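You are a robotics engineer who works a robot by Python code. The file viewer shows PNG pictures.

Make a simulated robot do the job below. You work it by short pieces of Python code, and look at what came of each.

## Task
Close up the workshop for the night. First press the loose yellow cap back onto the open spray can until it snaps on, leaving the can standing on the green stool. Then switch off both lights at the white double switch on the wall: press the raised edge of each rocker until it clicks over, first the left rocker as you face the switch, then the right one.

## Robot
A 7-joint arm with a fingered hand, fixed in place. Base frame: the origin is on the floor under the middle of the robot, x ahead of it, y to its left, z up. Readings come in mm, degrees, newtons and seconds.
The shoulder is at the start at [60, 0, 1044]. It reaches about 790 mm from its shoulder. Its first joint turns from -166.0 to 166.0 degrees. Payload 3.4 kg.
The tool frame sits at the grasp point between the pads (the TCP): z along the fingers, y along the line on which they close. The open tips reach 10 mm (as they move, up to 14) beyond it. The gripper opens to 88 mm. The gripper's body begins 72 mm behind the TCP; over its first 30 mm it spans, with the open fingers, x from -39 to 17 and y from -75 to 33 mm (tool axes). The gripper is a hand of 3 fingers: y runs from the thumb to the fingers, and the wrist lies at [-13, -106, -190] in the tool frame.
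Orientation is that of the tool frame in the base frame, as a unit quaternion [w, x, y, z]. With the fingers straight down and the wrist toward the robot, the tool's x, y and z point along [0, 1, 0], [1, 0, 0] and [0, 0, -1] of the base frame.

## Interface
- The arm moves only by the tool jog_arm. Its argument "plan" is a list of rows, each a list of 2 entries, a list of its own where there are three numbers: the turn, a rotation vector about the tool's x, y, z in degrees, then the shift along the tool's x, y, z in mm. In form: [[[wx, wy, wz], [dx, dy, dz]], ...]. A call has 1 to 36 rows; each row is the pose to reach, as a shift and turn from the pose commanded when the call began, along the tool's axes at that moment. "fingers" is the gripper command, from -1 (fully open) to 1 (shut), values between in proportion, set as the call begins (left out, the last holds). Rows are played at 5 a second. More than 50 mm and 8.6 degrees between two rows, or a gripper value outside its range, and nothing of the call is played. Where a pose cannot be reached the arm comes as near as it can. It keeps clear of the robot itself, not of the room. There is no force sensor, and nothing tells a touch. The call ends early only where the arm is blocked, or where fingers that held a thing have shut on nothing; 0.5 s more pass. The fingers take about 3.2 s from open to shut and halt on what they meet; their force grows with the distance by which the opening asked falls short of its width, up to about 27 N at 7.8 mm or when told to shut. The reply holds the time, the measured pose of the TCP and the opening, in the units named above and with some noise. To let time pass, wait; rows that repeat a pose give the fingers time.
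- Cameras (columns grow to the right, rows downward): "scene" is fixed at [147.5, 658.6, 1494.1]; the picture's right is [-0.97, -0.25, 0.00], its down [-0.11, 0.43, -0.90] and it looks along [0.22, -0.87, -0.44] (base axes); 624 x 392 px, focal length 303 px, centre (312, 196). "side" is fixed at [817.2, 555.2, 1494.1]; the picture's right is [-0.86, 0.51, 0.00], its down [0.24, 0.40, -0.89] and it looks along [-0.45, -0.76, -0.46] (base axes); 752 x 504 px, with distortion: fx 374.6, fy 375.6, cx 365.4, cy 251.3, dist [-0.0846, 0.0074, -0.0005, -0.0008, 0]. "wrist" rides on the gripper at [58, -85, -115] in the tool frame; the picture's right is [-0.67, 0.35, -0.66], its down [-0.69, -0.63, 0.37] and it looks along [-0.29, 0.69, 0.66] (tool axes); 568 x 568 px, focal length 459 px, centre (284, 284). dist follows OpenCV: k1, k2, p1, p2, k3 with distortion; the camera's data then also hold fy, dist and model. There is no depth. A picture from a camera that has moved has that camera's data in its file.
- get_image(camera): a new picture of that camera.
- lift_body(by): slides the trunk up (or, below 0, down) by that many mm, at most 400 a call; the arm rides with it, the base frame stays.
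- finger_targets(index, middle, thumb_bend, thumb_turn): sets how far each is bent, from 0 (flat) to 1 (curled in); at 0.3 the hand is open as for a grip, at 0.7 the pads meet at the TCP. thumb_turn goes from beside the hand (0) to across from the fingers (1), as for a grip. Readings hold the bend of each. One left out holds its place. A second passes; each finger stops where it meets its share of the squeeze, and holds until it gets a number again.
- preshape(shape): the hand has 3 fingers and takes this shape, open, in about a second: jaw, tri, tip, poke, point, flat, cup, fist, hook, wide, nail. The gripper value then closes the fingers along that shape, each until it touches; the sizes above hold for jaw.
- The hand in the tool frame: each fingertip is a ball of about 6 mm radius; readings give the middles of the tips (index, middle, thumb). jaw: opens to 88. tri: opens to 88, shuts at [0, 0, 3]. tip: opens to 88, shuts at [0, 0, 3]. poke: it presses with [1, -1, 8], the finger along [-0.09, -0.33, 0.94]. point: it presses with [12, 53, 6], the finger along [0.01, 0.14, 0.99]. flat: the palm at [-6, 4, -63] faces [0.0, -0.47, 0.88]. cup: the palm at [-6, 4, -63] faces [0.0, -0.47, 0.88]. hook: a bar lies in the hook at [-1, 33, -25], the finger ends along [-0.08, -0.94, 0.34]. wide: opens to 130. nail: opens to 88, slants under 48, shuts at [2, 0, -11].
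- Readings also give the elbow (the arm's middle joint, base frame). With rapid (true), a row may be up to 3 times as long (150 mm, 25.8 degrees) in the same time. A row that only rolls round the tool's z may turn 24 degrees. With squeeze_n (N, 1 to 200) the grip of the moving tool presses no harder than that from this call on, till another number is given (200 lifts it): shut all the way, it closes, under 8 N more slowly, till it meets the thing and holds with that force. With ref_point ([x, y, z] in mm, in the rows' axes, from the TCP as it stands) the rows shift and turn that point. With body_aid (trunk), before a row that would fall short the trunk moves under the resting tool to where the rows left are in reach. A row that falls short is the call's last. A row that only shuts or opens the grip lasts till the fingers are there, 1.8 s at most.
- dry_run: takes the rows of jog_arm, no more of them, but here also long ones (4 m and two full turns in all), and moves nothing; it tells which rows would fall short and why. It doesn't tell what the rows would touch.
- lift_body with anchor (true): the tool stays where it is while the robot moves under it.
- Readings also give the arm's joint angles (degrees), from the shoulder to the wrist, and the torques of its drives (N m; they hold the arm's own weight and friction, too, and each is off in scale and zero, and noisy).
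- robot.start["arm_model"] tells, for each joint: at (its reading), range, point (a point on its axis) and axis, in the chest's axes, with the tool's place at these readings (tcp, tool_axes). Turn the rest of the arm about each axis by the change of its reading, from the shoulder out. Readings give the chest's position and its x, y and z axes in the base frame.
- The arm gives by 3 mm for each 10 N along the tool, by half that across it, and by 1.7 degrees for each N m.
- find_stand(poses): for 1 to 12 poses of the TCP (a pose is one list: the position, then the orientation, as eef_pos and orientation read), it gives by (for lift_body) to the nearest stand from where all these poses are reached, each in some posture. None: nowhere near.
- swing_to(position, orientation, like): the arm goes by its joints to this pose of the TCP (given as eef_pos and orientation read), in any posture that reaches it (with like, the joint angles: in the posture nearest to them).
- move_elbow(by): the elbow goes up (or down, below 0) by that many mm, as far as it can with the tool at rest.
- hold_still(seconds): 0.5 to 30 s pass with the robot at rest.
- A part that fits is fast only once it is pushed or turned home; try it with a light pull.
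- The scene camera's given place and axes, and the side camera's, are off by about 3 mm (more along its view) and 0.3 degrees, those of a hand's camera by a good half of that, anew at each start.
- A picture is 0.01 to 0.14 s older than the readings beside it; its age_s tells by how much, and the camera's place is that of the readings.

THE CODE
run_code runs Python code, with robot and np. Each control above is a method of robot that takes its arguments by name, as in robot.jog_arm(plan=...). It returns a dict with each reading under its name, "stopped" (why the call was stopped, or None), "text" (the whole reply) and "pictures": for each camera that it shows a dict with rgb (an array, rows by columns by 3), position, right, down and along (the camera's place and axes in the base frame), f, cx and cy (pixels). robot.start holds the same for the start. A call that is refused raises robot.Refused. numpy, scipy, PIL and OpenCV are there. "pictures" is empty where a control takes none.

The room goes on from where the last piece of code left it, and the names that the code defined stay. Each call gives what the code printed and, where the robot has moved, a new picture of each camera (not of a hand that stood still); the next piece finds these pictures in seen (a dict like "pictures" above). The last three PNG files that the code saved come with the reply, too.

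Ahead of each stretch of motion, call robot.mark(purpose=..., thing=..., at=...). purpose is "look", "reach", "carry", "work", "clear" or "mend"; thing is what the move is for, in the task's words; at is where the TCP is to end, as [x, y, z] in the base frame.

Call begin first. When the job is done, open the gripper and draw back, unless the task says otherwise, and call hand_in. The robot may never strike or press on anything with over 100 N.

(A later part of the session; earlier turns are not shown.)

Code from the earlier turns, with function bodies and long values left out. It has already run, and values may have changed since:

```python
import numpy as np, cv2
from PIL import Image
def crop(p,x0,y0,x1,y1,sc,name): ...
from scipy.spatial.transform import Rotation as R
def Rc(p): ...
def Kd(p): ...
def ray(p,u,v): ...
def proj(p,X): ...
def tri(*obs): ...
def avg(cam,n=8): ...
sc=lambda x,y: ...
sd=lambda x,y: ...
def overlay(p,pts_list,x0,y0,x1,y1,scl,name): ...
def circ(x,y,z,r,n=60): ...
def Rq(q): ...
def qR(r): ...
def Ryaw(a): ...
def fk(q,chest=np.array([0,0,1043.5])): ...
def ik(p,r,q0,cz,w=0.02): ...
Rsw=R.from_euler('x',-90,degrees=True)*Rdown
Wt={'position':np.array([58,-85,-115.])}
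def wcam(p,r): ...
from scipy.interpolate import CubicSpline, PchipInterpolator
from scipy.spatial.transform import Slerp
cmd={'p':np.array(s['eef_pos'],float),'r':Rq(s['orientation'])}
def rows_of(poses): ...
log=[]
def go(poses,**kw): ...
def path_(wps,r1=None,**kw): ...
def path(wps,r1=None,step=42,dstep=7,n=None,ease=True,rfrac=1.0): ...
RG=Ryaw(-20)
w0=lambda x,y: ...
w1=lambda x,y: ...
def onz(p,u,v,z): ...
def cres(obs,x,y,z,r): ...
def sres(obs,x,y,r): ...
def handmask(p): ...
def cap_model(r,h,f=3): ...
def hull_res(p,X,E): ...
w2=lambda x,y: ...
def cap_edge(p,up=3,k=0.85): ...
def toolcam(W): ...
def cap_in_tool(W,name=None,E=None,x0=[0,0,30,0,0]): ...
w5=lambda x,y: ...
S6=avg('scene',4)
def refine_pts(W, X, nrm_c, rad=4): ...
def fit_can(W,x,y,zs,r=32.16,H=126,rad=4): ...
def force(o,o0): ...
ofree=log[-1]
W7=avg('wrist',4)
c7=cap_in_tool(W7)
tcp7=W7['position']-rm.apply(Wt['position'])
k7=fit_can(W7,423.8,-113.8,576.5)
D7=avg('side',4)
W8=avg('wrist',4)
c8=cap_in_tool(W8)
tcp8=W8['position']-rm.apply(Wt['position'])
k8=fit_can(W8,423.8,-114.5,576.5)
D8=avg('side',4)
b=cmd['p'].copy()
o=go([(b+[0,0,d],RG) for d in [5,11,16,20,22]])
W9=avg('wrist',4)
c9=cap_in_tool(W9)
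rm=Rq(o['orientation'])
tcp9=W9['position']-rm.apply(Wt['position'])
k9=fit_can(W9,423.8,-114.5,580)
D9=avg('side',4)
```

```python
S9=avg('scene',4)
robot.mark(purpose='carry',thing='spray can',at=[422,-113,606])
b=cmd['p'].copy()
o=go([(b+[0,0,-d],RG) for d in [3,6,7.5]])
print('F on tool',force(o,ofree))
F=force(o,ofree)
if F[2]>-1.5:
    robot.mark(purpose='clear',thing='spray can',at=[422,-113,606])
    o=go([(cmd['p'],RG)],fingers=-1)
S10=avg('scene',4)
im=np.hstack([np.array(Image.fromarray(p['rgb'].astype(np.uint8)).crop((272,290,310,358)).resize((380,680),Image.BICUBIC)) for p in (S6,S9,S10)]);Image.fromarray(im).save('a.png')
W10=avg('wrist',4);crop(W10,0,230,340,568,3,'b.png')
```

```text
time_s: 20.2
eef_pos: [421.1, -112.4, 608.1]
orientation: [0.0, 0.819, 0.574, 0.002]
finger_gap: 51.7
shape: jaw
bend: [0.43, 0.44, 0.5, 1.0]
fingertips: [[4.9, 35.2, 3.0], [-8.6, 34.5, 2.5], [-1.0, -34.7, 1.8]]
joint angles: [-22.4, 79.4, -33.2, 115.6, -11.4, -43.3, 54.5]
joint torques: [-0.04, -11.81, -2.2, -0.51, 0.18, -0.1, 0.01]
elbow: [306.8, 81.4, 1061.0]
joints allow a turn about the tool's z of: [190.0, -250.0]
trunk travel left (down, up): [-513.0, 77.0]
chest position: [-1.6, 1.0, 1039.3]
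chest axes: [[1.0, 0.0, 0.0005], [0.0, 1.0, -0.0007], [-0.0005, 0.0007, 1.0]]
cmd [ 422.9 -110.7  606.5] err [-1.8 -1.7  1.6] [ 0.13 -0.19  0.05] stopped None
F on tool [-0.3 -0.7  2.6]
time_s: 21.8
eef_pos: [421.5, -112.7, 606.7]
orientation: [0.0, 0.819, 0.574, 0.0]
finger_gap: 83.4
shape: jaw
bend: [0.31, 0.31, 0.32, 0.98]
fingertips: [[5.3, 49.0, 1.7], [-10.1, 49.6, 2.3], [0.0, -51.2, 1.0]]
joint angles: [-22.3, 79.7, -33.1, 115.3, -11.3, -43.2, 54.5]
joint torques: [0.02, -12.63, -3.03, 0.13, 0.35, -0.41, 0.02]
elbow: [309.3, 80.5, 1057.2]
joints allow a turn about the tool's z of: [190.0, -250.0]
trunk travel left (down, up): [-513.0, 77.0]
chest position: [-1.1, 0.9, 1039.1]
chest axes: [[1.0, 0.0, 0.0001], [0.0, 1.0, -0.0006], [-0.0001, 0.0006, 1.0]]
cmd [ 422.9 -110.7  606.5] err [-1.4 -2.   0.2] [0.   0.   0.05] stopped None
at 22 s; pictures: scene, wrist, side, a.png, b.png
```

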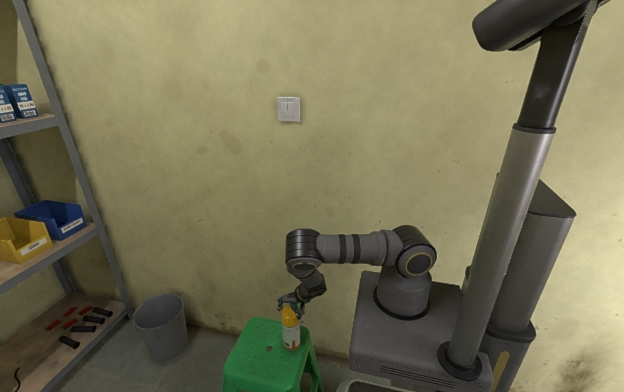

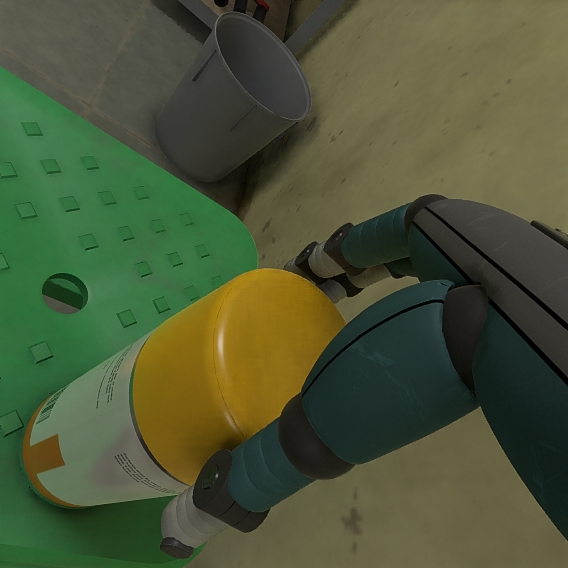

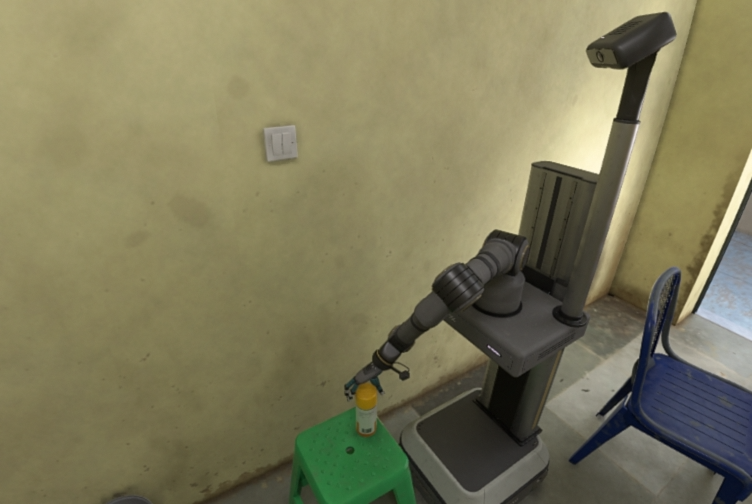

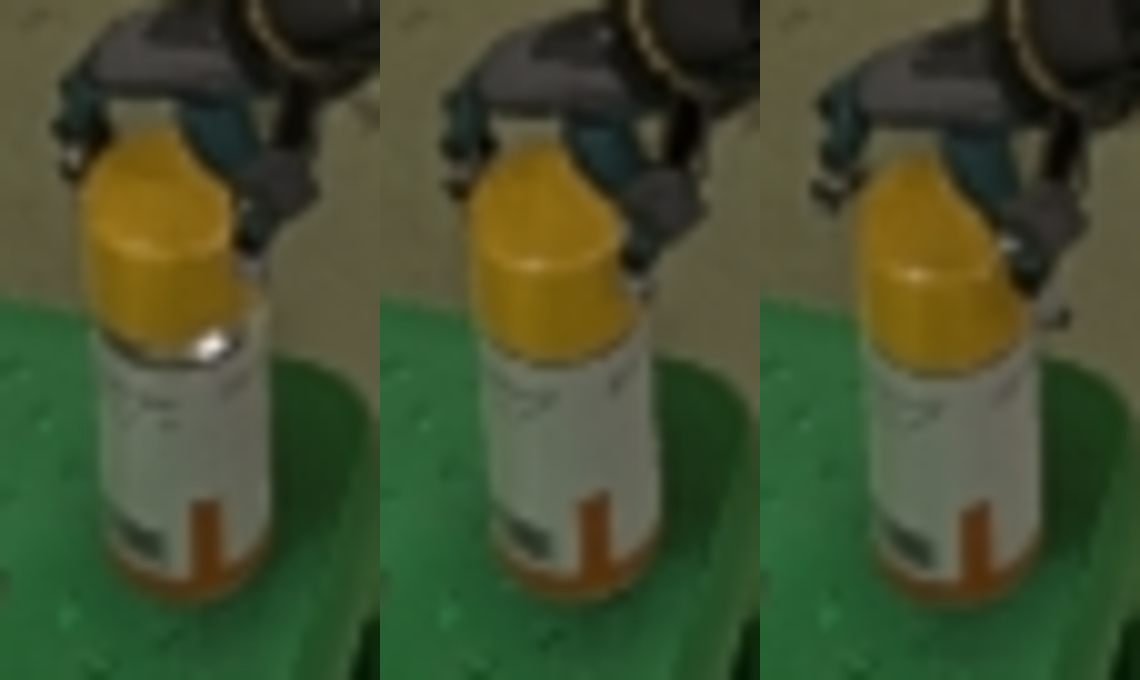

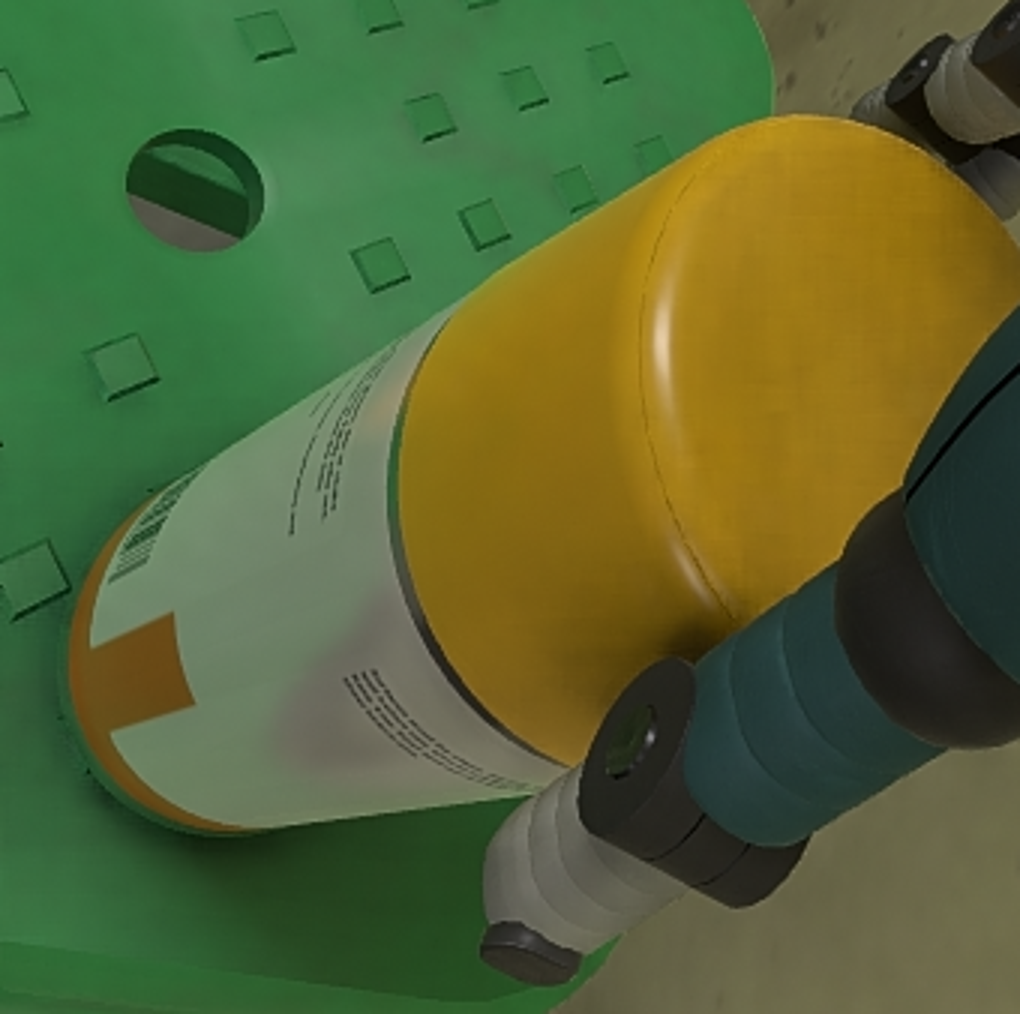

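```python
RS=R.from_euler('z',8,degrees=True)*Rsw
b=cmd['p'].copy()
end=np.array([512,-305,1308.])
pts=np.array([b,b+[0,0,60],b+[4,-2,140],[475,-185,1000],end])
d=np.r_[0,np.cumsum(np.linalg.norm(np.diff(pts,axis=0),axis=1))]
cs=CubicSpline(d,pts,bc_type='natural');n=23
t=np.arange(1,n+1)/n;a=.15;t=np.where(t<a,t*t/(2*a*(1-a)),np.where(t>1-a,1-(1-t)**2/(2*a*(1-a)),(t-a/2)/(1-a)))
sl=Slerp([0,1],R.concatenate([RG,RS]))
pp=[]
for x in t:
    u=np.clip((x*d[-1]-60)/(d[-1]-60),0,1);pp.append((cs(x*d[-1]),sl(u)))
q=np.array(log[-1]['joint angles'])
for p,r in pp:
    q,e=ik(p,r,q,1040);print(p.round(),q.round(),round(e,1))
print(robot.dry_run(plan=rows_of(pp+[([517,-412,1310],RS),([517,-385,1310],RS),([490,-412,1310],RS)]))['text'])
print(proj(wcam(end,RS),[[546,-408,1333],[463,-408,1333],[546,-408,1251],[463,-408,1251]]))
```

```text
[ 423. -111.  612.] [-23.  79. -33. 116. -11. -43.  55.] 0.0
[ 423. -111.  628.] [-23.  75. -34. 119. -13. -43.  55.] 0.0
[ 423. -111.  656.] [-24.  69. -36. 123. -17. -42.  55.] 0.0
[ 424. -111.  693.] [-29.  62. -40. 128. -18. -38.  54.] 0.0
[ 426. -112.  731.] [-36.  56. -46. 132. -18. -32.  51.] 0.0
[ 429. -115.  768.] [-43.  51. -53. 135. -20. -26.  48.] 0.0
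[ 435. -121.  805.] [-50.  46. -60. 136. -22. -20.  45.] 0.0
[ 441. -129.  841.] [-56.  43. -67. 136. -25. -14.  42.] 0.0
[ 448. -140.  877.] [-61.  40. -74. 135. -28.  -8.  39.] 0.0
[ 456. -152.  912.] [-65.  38. -79. 133. -31.  -4.  35.] 0.0
[ 464. -165.  947.] [-68.  37. -85. 130. -35.   0.  32.] 0.0
[ 472. -178.  983.] [-70.  35. -89. 127. -38.   3.  28.] 0.0
[ 478. -192. 1018.] [-72.  34. -93. 124. -41.   6.  25.] 0.0
[ 484. -206. 1053.] [-73.  33. -96. 121. -44.   7.  21.] 0.0
[ 490. -219. 1088.] [-73.  32. -98. 118. -47.   8.  17.] 0.0
[ 494. -233. 1123.] [ -73.   30. -101.  115.  -50.    9.   14.] 0.0
[ 498. -247. 1158.] [ -72.   29. -102.  111.  -52.    9.   10.] 0.0
[ 502. -260. 1193.] [ -71.   28. -103.  108.  -55.    9.    7.] 0.0
[ 505. -274. 1228.] [ -68.   26. -103.  104.  -58.    8.    3.] 0.0
[ 508. -287. 1262.] [ -65.   24. -102.   99.  -61.    7.   -0.] 0.0
[ 510. -297. 1288.] [ -63.   22. -101.   96.  -63.    6.   -3.] 0.0
[ 512. -303. 1303.] [-60.  21. -99.  94. -64.   6.  -5.] 0.0
[ 512. -305. 1308.] [-60.  21. -99.  93. -65.   5.  -5.] 0.0
every row is in reach
fingertips at the last pose, as now bent (base frame): [[539.0, -407.0, 1304.0], [540.0, -408.0, 1319.0], [440.0, -420.0, 1309.0]]
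[[ 182.14620948  420.78642124]
 [  90.81431465  593.1758223 ]
 [  56.35917026  317.59945631]
 [-101.64461679  472.907941  ]]
at 22 s; pictures: scene, wrist, side
```

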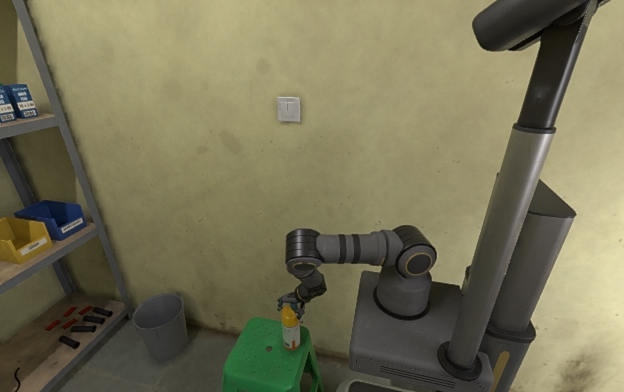

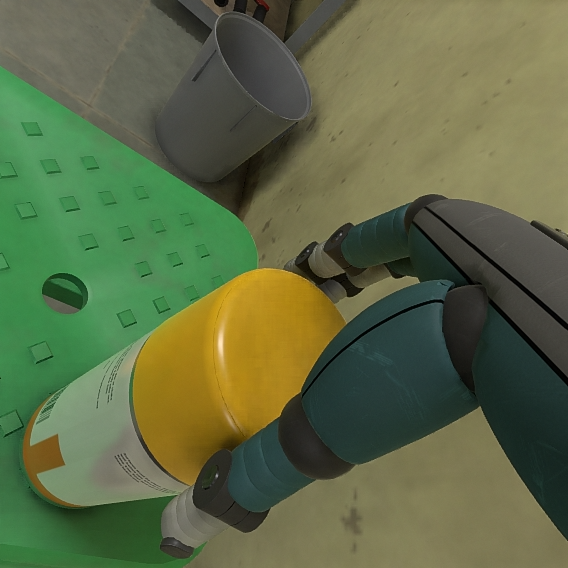

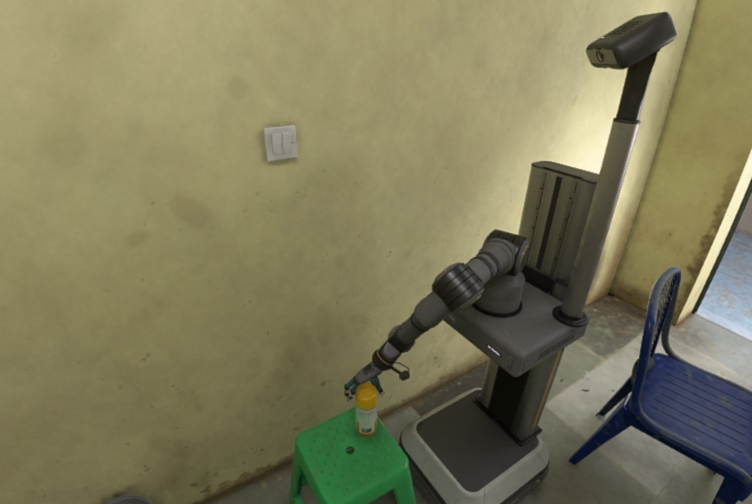

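```python
RS=R.from_euler('z',4,degrees=True)*Rsw
end=np.array([480,-315,1265.])
pr=proj(wcam(end,RS),[[546,-408,1333],[463,-408,1333],[546,-408,1251],[463,-408,1251]]);print(pr)
pts=np.array([b,b+[0,0,60],b+[3,-2,140],[455,-180,1000],end])
d=np.r_[0,np.cumsum(np.linalg.norm(np.diff(pts,axis=0),axis=1))]
cs=CubicSpline(d,pts,bc_type='natural');n=22
t=np.arange(1,n+1)/n;a=.15;t=np.where(t<a,t*t/(2*a*(1-a)),np.where(t>1-a,1-(1-t)**2/(2*a*(1-a)),(t-a/2)/(1-a)))
sl=Slerp([0,1],R.concatenate([RG,RS]))
pp=[(cs(x*d[-1]),sl(np.clip((x*d[-1]-60)/(d[-1]-60),0,1))) for x in t]
tx=robot.dry_run(plan=rows_of(pp+[([517,-385,1310],RS),([517,-412,1310],RS),([490,-412,1310],RS)]))['text'];print(tx)
if tx.startswith('every row'):
    robot.mark(purpose='reach',thing='left rocker of the white double switch',at=[517,-385,1310])
    o=go(pp)
    if o['stopped'] is None:
        o=robot.preshape(shape='poke');print(o['text']);log.append(o)
    W11=avg('wrist',6);crop(W11,0,200,340,540,3,'b.png')
    D11=avg('side',4);crop(D11,325,360,405,450,10,'c.png')
```

```text
[[275.68871434 405.49841744]
 [219.97272692 546.76048594]
 [175.45831405 314.74078447]
 [ 80.82214236 444.23752847]]
every row is in reach
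fingertips at the last pose, as now bent (base frame): [[540.0, -411.0, 1304.0], [540.0, -412.0, 1319.0], [440.0, -417.0, 1309.0]]
time_s: 26.9
eef_pos: [482.3, -315.6, 1263.9]
orientation: [0.519, 0.482, 0.516, -0.482]
finger_gap: 80.5
shape: jaw
bend: [0.31, 0.31, 0.34, 0.98]
fingertips: [[5.3, 49.0, 1.7], [-10.1, 49.6, 2.3], [-0.2, -49.7, 0.9]]
joint angles: [-56.2, 39.9, -108.2, 103.9, -55.4, -7.5, 2.9]
joint torques: [0.17, -5.57, -3.95, -5.41, 0.11, 0.08, 0.02]
elbow: [178.5, 113.3, 1249.0]
joints allow a turn about the tool's z of: [180.0, 0.0]
trunk travel left (down, up): [-513.0, 77.0]
chest position: [-0.5, 0.5, 1038.9]
chest axes: [[1.0, 0.0, 0.0003], [0.0, 1.0, -0.0005], [-0.0003, 0.0005, 1.0]]
cmd [ 480. -315. 1265.] err [ 2.3 -0.6 -1.1] [-0.17 -0.18  0.07] stopped None
time_s: 28.5
eef_pos: [482.2, -315.6, 1263.9]
orientation: [0.519, 0.482, 0.516, -0.482]
finger_gap: 0.0
shape: poke
bend: [0.67, 0.89, 1.0, 0.93]
fingertips: [[0.9, 5.4, 4.2], [-8.2, -1.9, -34.9], [9.6, 1.2, -32.0]]
joint angles: [-56.2, 39.9, -108.2, 103.9, -55.4, -7.5, 3.0]
joint torques: [0.06, -6.13, -3.68, -5.15, 0.14, 0.15, 0.0]
elbow: [178.5, 113.3, 1249.0]
trunk travel left (down, up): [-513.0, 77.0]
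chest position: [-0.5, 0.4, 1038.9]
chest axes: [[1.0, 0.0, 0.0003], [0.0, 1.0, -0.0005], [-0.0003, 0.0005, 1.0]]
at 28 s; pictures: scene, wrist, side, b.png, c.png
```

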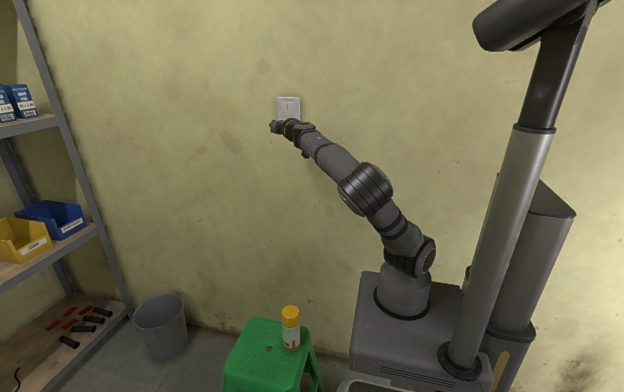

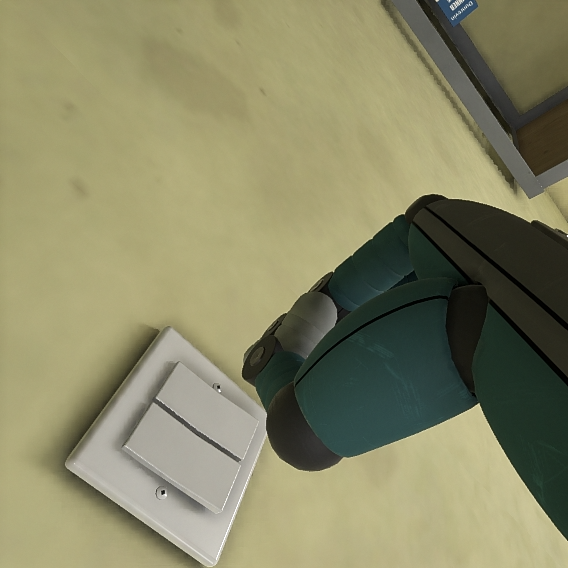

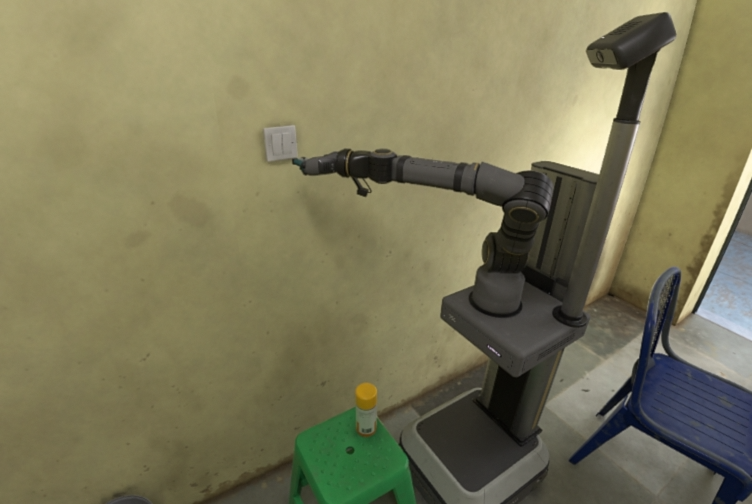

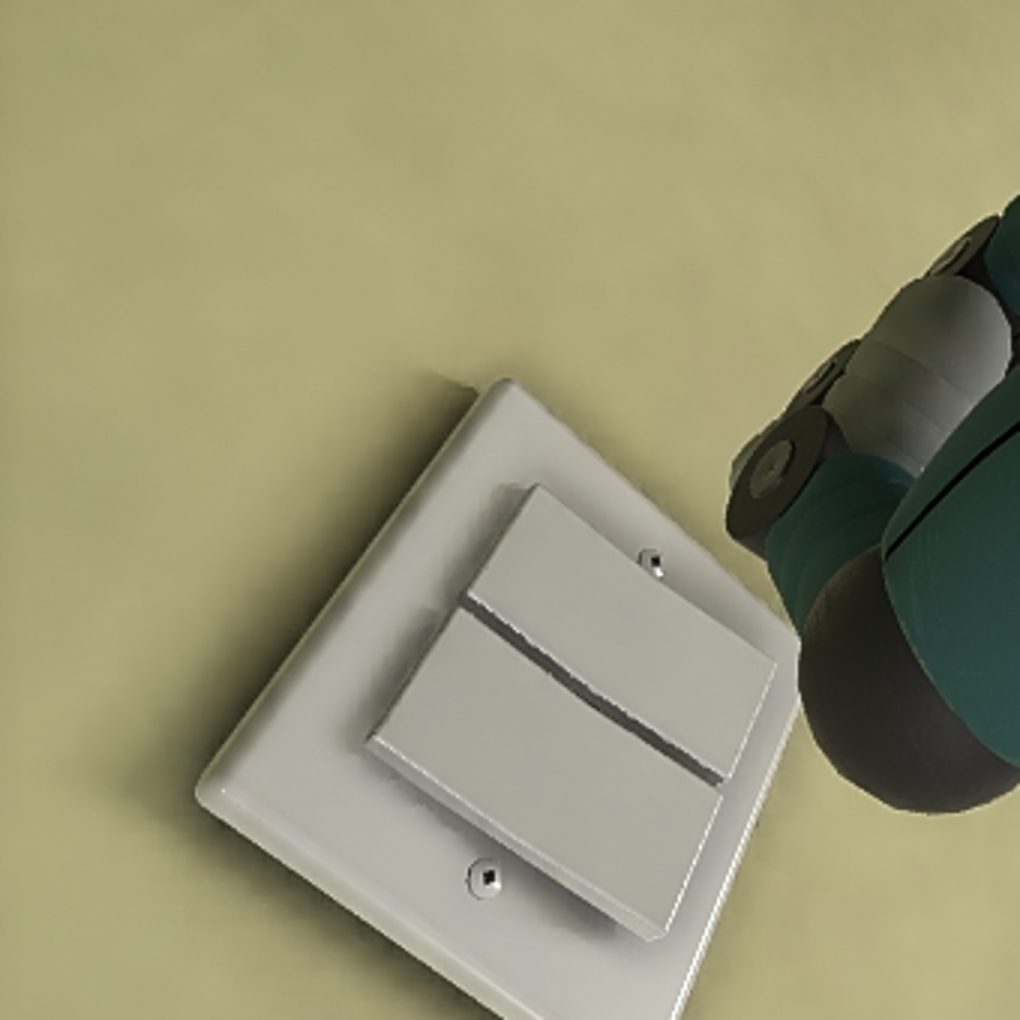

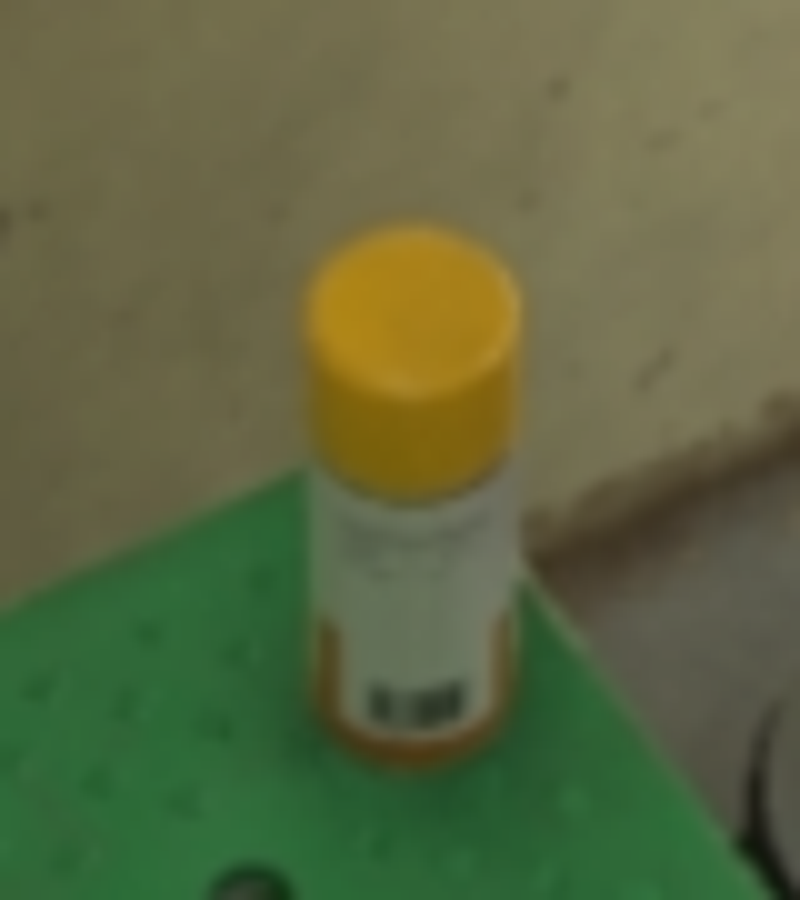

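```python
w11=lambda x,y:(W11,x/3,200+y/3)
for n,a,b_,c in [('BL',(226,538),(182,652),(508,381)),('BR',(528,557),(600,590),(205,795)),('screwL',(252,384),(210,420),(653,563)),('screwR',(484,388),(523,386),(487,877)),('gap top',(357,292),(378,265),(724,787))]:
    print(n,tri(sc(*a),sd(*b_),w11(*c)),tri(sd(*b_),w11(*c)),tri(sc(*a),w11(*c)))
def ony(p,u,v,y):
    o,r=ray(p,u,v);return o+r*(y-o[1])/r[1]
for y in [-404,-408,-412]:
    print(y,[ony(*w11(*c),y).round(1).tolist() for c in [(653,563),(487,877),(508,381),(205,795)]])
for y in [-398,-402,-406]:
    print(y,[ony(*w11(*c),y).round(1)[[0,2]].tolist() for c in [(540,485),(469,594),(460,607),(372,736),(777,664),(726,779),(722,795),(666,931)]])
# rectified view
xs=np.arange(555,450,-.125);zs=np.arange(1345,1240,-.125)
def rect(W,y,name):
    X,Z=np.meshgrid(xs,zs);q=proj(W,np.c_[X.ravel(),np.full(X.size,y),Z.ravel()]).reshape(X.shape+(2,)).astype(np.float32)-.5
    im=cv2.remap(np.asarray(W['rgb']).astype(np.uint8),q[...,0],q[...,1],cv2.INTER_CUBIC);Image.fromarray(im).save(name)
rect(W11,-407,'a.png');crop(W11,110,350,280,530,6,'b.png')
```

```text
BL (array([ 545.3, -411.1, 1251.8]), [3.6, 1.7, 3.4]) (array([ 543.4, -412.7, 1251.4]), [1.7, 1.7]) (array([ 548.9, -417.3, 1252.5]), [2.9, 2.9])
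BR (array([ 461.1, -410.4, 1251.7]), [4.1, 0.6, 4.3]) (array([ 458.8, -414.4, 1251.5]), [1.6, 1.6]) (array([ 461.2, -411. , 1252. ]), [4.2, 4.2])
screwL (array([ 535.3, -409.3, 1293.4]), [3.7, 0.9, 3.7]) (array([ 533.5, -411.3, 1293.5]), [1.7, 1.7]) (array([ 536.6, -411.5, 1294. ]), [3.6, 3.6])
screwR (array([ 473.2, -409.7, 1293.7]), [2.9, 1.9, 3.5]) (array([ 471.6, -411.3, 1293.2]), [2.2, 2.2]) (array([ 473.3, -410.7, 1294.7]), [3.1, 3.1])
gap top (array([ 503.1, -398.8, 1319.6]), [2.8, 0.7, 3.3]) (array([ 501.8, -400.7, 1320. ]), [1.8, 1.8]) (array([ 502.7, -398.4, 1319.8]), [3.1, 3.1])
-404 [[527.5, -404.0, 1291.8], [467.4, -404.0, 1291.8], [536.1, -404.0, 1250.9], [454.5, -404.0, 1250.4]]
-408 [[530.3, -408.0, 1293.5], [469.0, -408.0, 1293.5], [539.1, -408.0, 1251.8], [455.8, -408.0, 1251.3]]
-412 [[533.0, -412.0, 1295.2], [470.5, -412.0, 1295.3], [542.0, -412.0, 1252.7], [457.1, -412.0, 1252.2]]
-398 [[520.2, 1264.3], [496.9, 1264.2], [494.3, 1264.1], [471.0, 1263.5], [524.5, 1320.2], [500.5, 1319.6], [497.8, 1320.0], [474.4, 1320.1]]
-402 [[522.9, 1265.5], [499.2, 1265.4], [496.5, 1265.3], [472.7, 1264.7], [527.3, 1322.5], [502.8, 1321.9], [500.1, 1322.4], [476.1, 1322.5]]
-406 [[525.7, 1266.7], [501.4, 1266.6], [498.7, 1266.5], [474.4, 1265.9], [530.1, 1324.9], [505.1, 1324.3], [502.3, 1324.8], [477.9, 1324.8]]
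at 28 s; pictures: a.png, b.png
```

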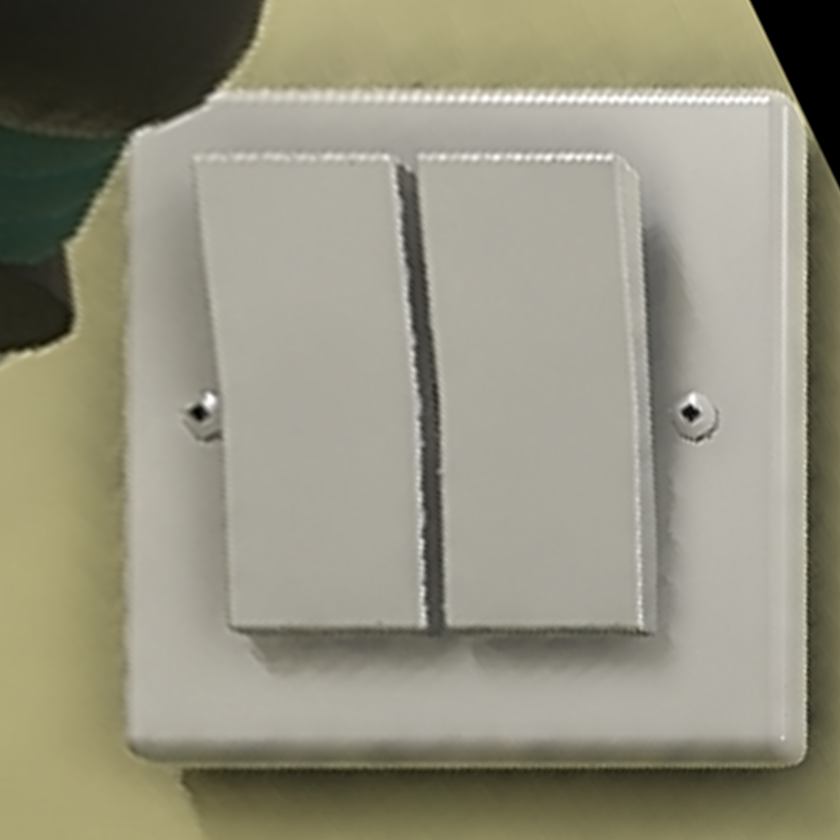

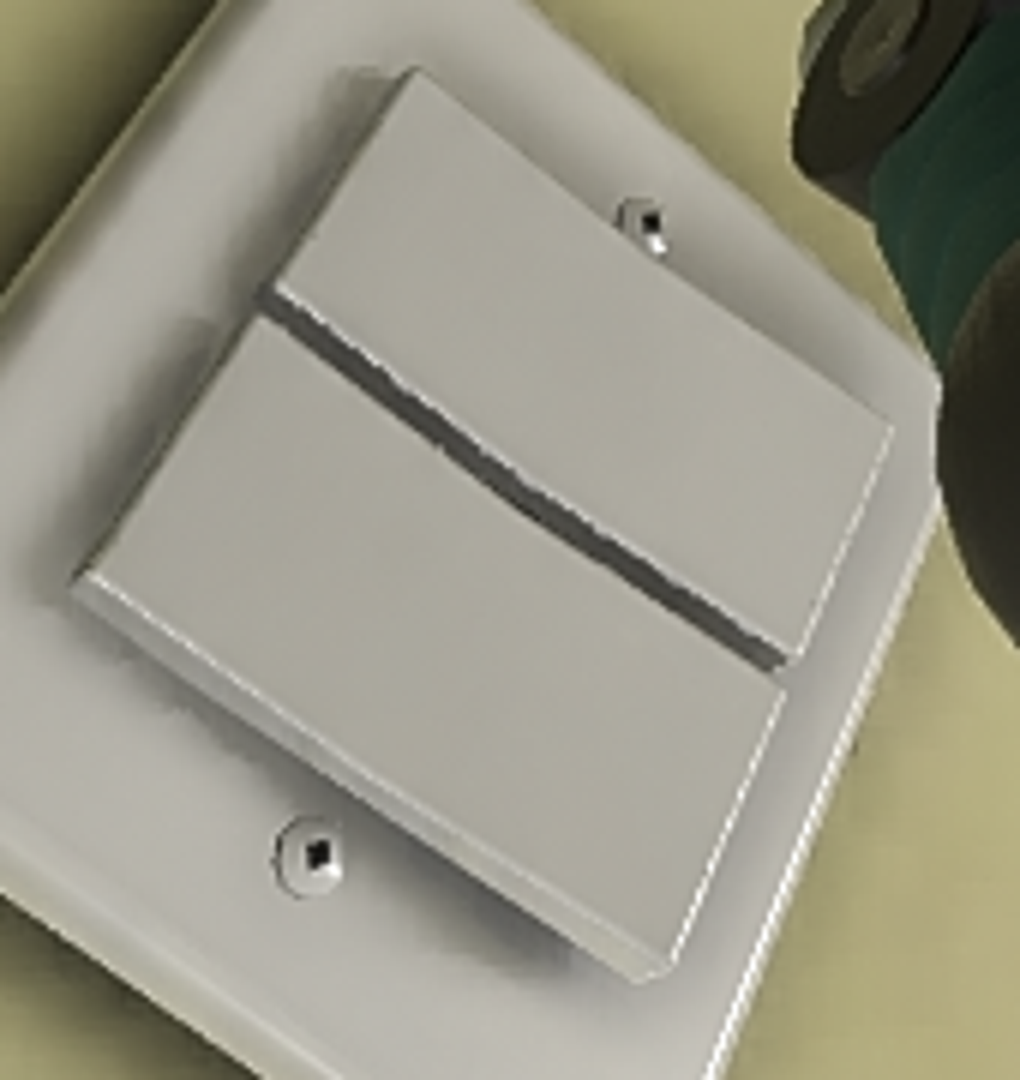

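```python
rm=Rq(log[-1]['orientation']);tcp11=W11['position']-rm.apply(Wt['position']);off=tcp11-cmd['p'];print(tcp11,off)
tip=np.array([1,3.5,3.5])
tg=np.array([513.8,-382,1313.5])-rm.apply(tip)-off
robot.mark(purpose='reach',thing='left rocker of the white double switch',at=(tg+off).round().tolist())
o=go(path([[500,-345,1300],tg],step=28))
W12=avg('wrist',6);crop(W12,100,230,400,530,3,'b.png');rect(W12,-407,'a.png')
D12=avg('side',4);crop(D12,255,115,325,175,12,'c.png')
rm=Rq(o['orientation']);tcp12=W12['position']-rm.apply(Wt['position']);print(tcp12,'tip',tcp12+rm.apply(o['fingertips'][0]))
```

```text
[ 482.26362764 -314.41124352 1264.70221341] [ 2.26362764  0.58875648 -0.29778659]
time_s: 29.9
eef_pos: [509.7, -379.8, 1312.9]
orientation: [0.516, 0.479, 0.517, -0.486]
finger_gap: 0.0
shape: poke
bend: [0.71, 0.93, 1.0, 1.0]
fingertips: [[2.3, 0.6, 2.2], [-8.2, -3.3, -39.3], [5.0, -2.5, -34.3]]
joint angles: [-20.6, 16.9, -64.0, 80.6, -60.9, 7.4, -14.5]
joint torques: [0.27, -8.6, -1.46, -6.41, -0.03, -0.11, 0.0]
elbow: [155.5, 1.3, 1282.8]
joints allow a turn about the tool's z of: [0.0, 0.0]
trunk travel left (down, up): [-513.0, 77.0]
chest position: [-0.5, 0.2, 1038.9]
chest axes: [[1.0, 0.0, 0.0003], [0.0, 1.0, -0.0003], [-0.0003, 0.0003, 1.0]]
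cmd [ 507.8 -379.3 1314.8] err [ 1.9 -0.5 -1.9] [-0.36  0.45 -0.1 ] stopped None
[ 508.97400854 -379.1911996  1313.958436  ] tip [ 509.70429952 -381.35971485 1311.66622817]
at 30 s; pictures: scene, wrist, side, b.png, a.png, c.png
```

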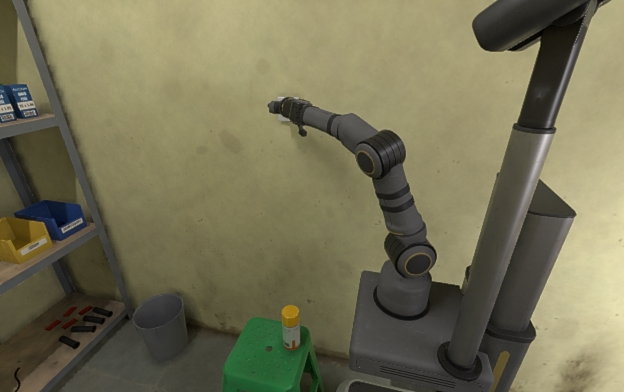

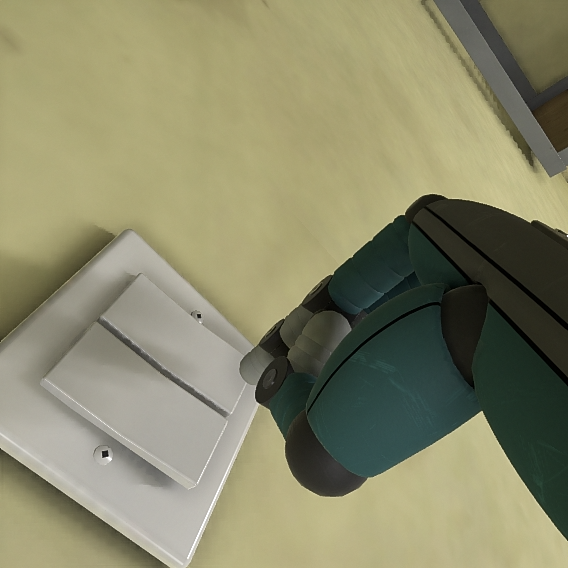

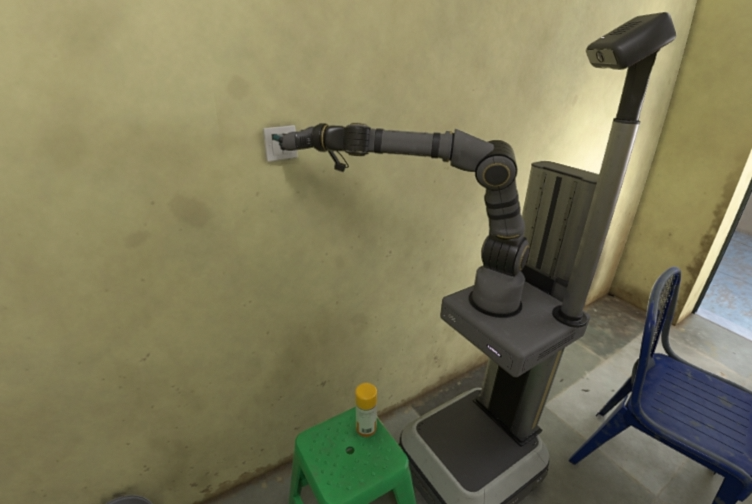

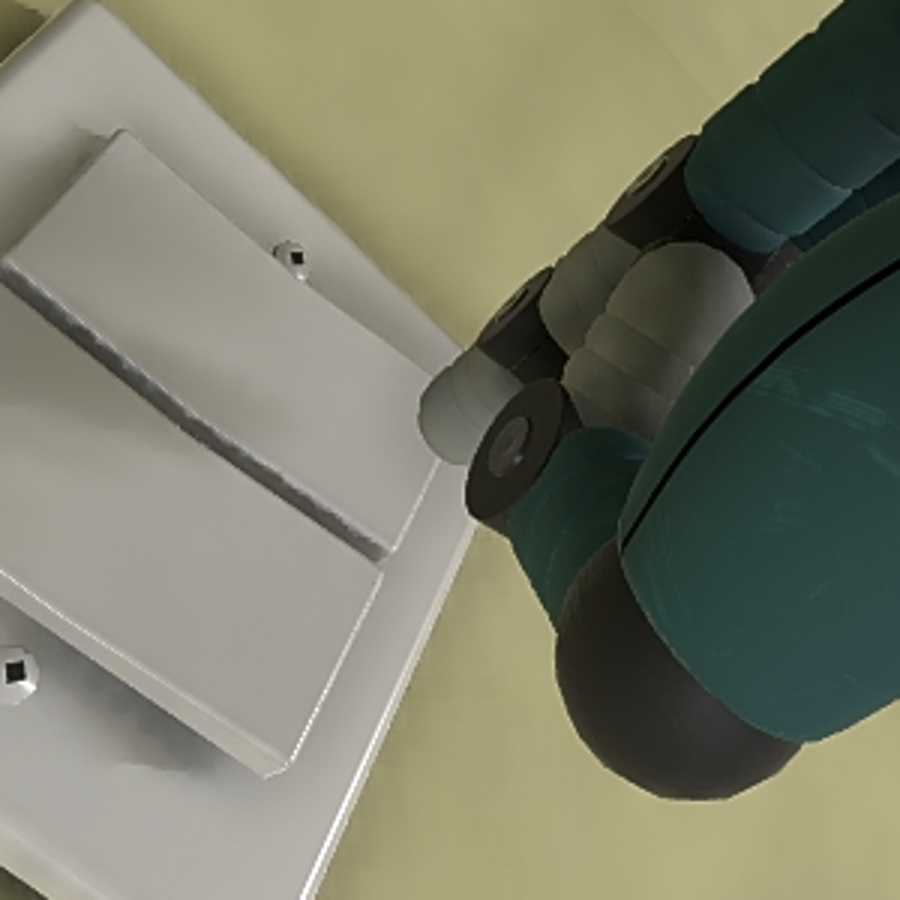

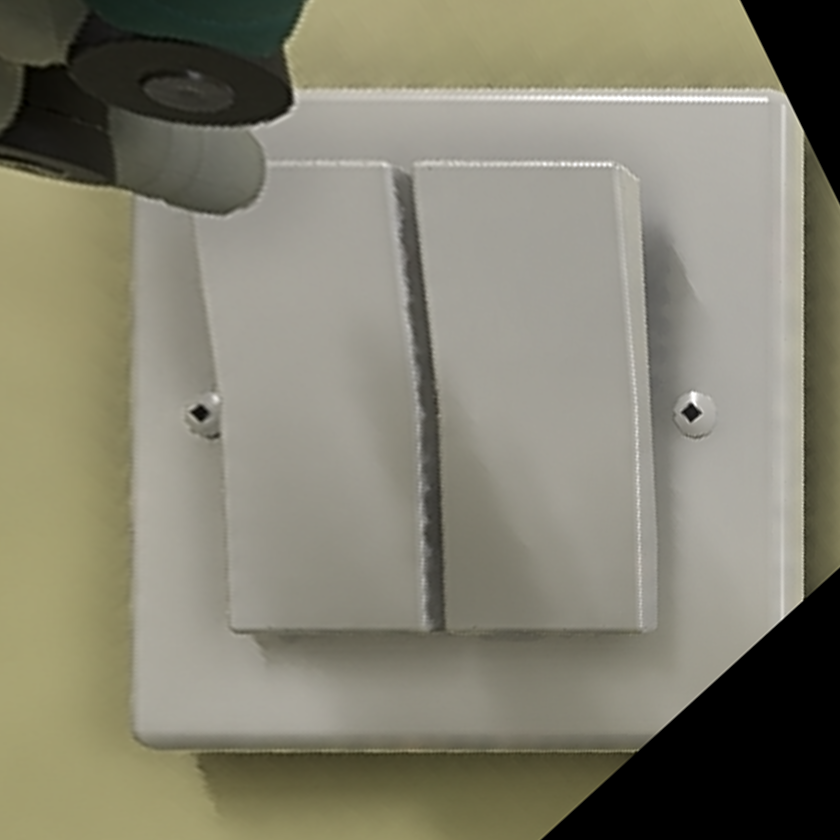

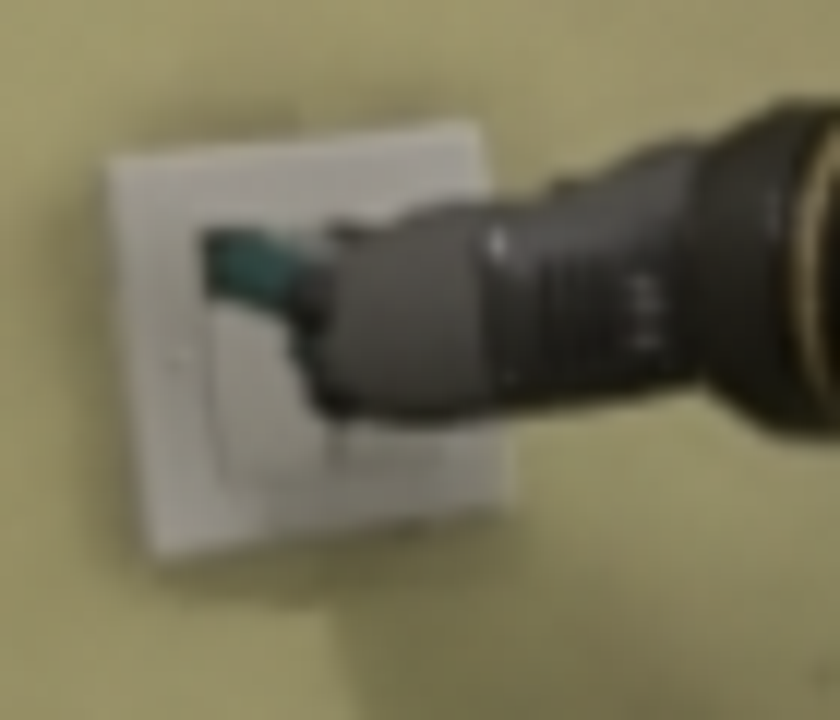

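```python
w12=lambda x,y:(W12,100+x/3,230+y/3); w11b=lambda x,y:(W11,110+x/6,350+y/6)
for n,a,b_ in [('screwL',(651,223),(297,258)),('screwR',(319,854),(15,671)),('L bl',(418,70),(124,131)),('L br',(277,286),(6,260)),('L tr',(794,658),(392,552)),('R tl',(784,692),(382,572)),('R tr',(672,962),(289,763))]:
    print(n,tri(w11b(*a),w12(*b_)))
b=cmd['p'].copy()
d0=np.array([3.8,0,2.0])
pl=[(b+d0*f+[0,-y,0],RS) for f,y in [(.6,4),(1,9),(1,13),(1,16),(1,19),(1,21)]]
print(robot.dry_run(plan=rows_of(pl+[(b+d0,RS),(b+d0+[-26.5,0,0],RS),(b+d0+[-26.5,-22,0],RS)]))['text'])
```

```text
screwL (array([ 530.5, -407.6, 1293.6]), [0.1, 0.1])
screwR (array([ 468.6, -406.7, 1293.3]), [0.0, 0.0])
L bl (array([ 525.3, -406. , 1266.5]), [0.2, 0.2])
L br (array([ 501.6, -406.4, 1266.5]), [0.1, 0.1])
L tr (array([ 502. , -400.4, 1321.1]), [0.0, 0.0])
R tl (array([ 497.1, -397.2, 1319.6]), [0.1, 0.1])
R tr (array([ 473.7, -396.9, 1319.4]), [0.2, 0.2])
every row is in reach
fingertips at the last pose, as now bent (base frame): [[487.0, -404.0, 1314.0], [480.0, -363.0, 1324.0], [481.0, -368.0, 1311.0]]
at 30 s; pictures: scene, wrist, side
```

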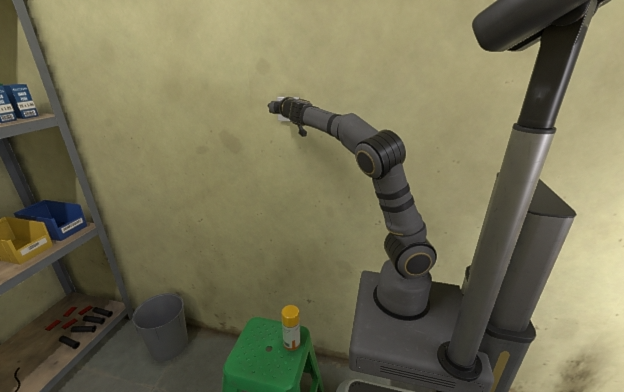

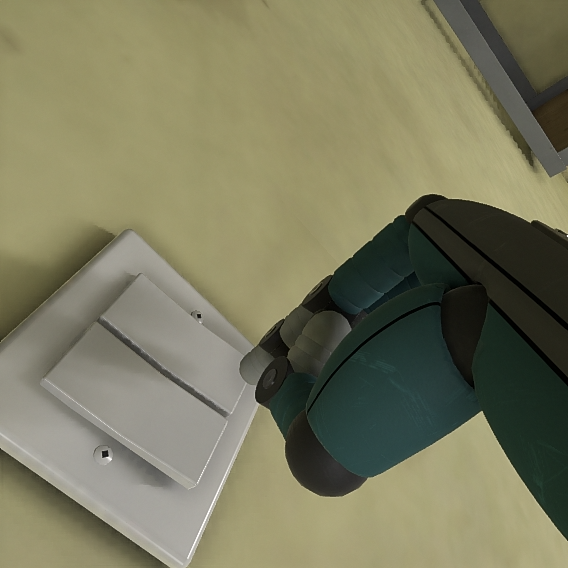

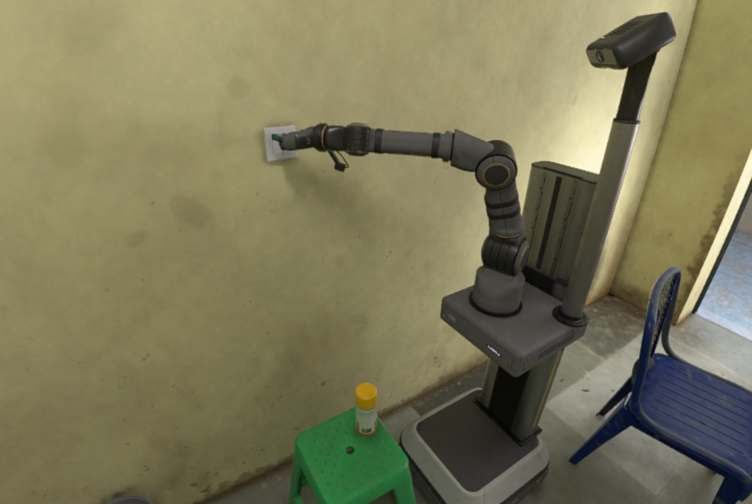

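```python
ofree=log[-1]
robot.mark(purpose='work',thing='left rocker of the white double switch',at=[513,-399,1316])
o=go(pl);print('F',force(o,ofree))
W13=avg('wrist',6);crop(W13,50,210,350,510,3,'b.png');rect(W13,-407,'a.png')
```

```text
time_s: 31.6
eef_pos: [513.1, -396.2, 1317.4]
orientation: [0.517, 0.479, 0.518, -0.484]
finger_gap: 0.0
shape: poke
bend: [0.71, 0.93, 1.0, 1.0]
fingertips: [[2.0, -1.1, 1.8], [-8.2, -3.3, -39.3], [5.0, -2.5, -34.3]]
joint angles: [-6.9, 17.4, -51.1, 76.2, -54.4, 7.2, -22.7]
joint torques: [2.33, -10.95, -3.11, -6.15, -0.23, 0.52, -0.09]
elbow: [162.0, -17.6, 1283.8]
joints allow a turn about the tool's z of: [0.0, 0.0]
trunk travel left (down, up): [-513.0, 77.0]
chest position: [-0.7, 1.4, 1038.7]
chest axes: [[1.0, 0.0002, 0.0003], [-0.0002, 1.0, -0.0014], [-0.0003, 0.0014, 1.0]]
cmd [ 511.6 -400.3 1316.8] err [1.5 4.1 0.6] [-0.24  0.34  0.13] stopped None
F [ 7.7 -2.9 -0.2]
at 32 s; pictures: scene, wrist, side, b.png, a.png
```

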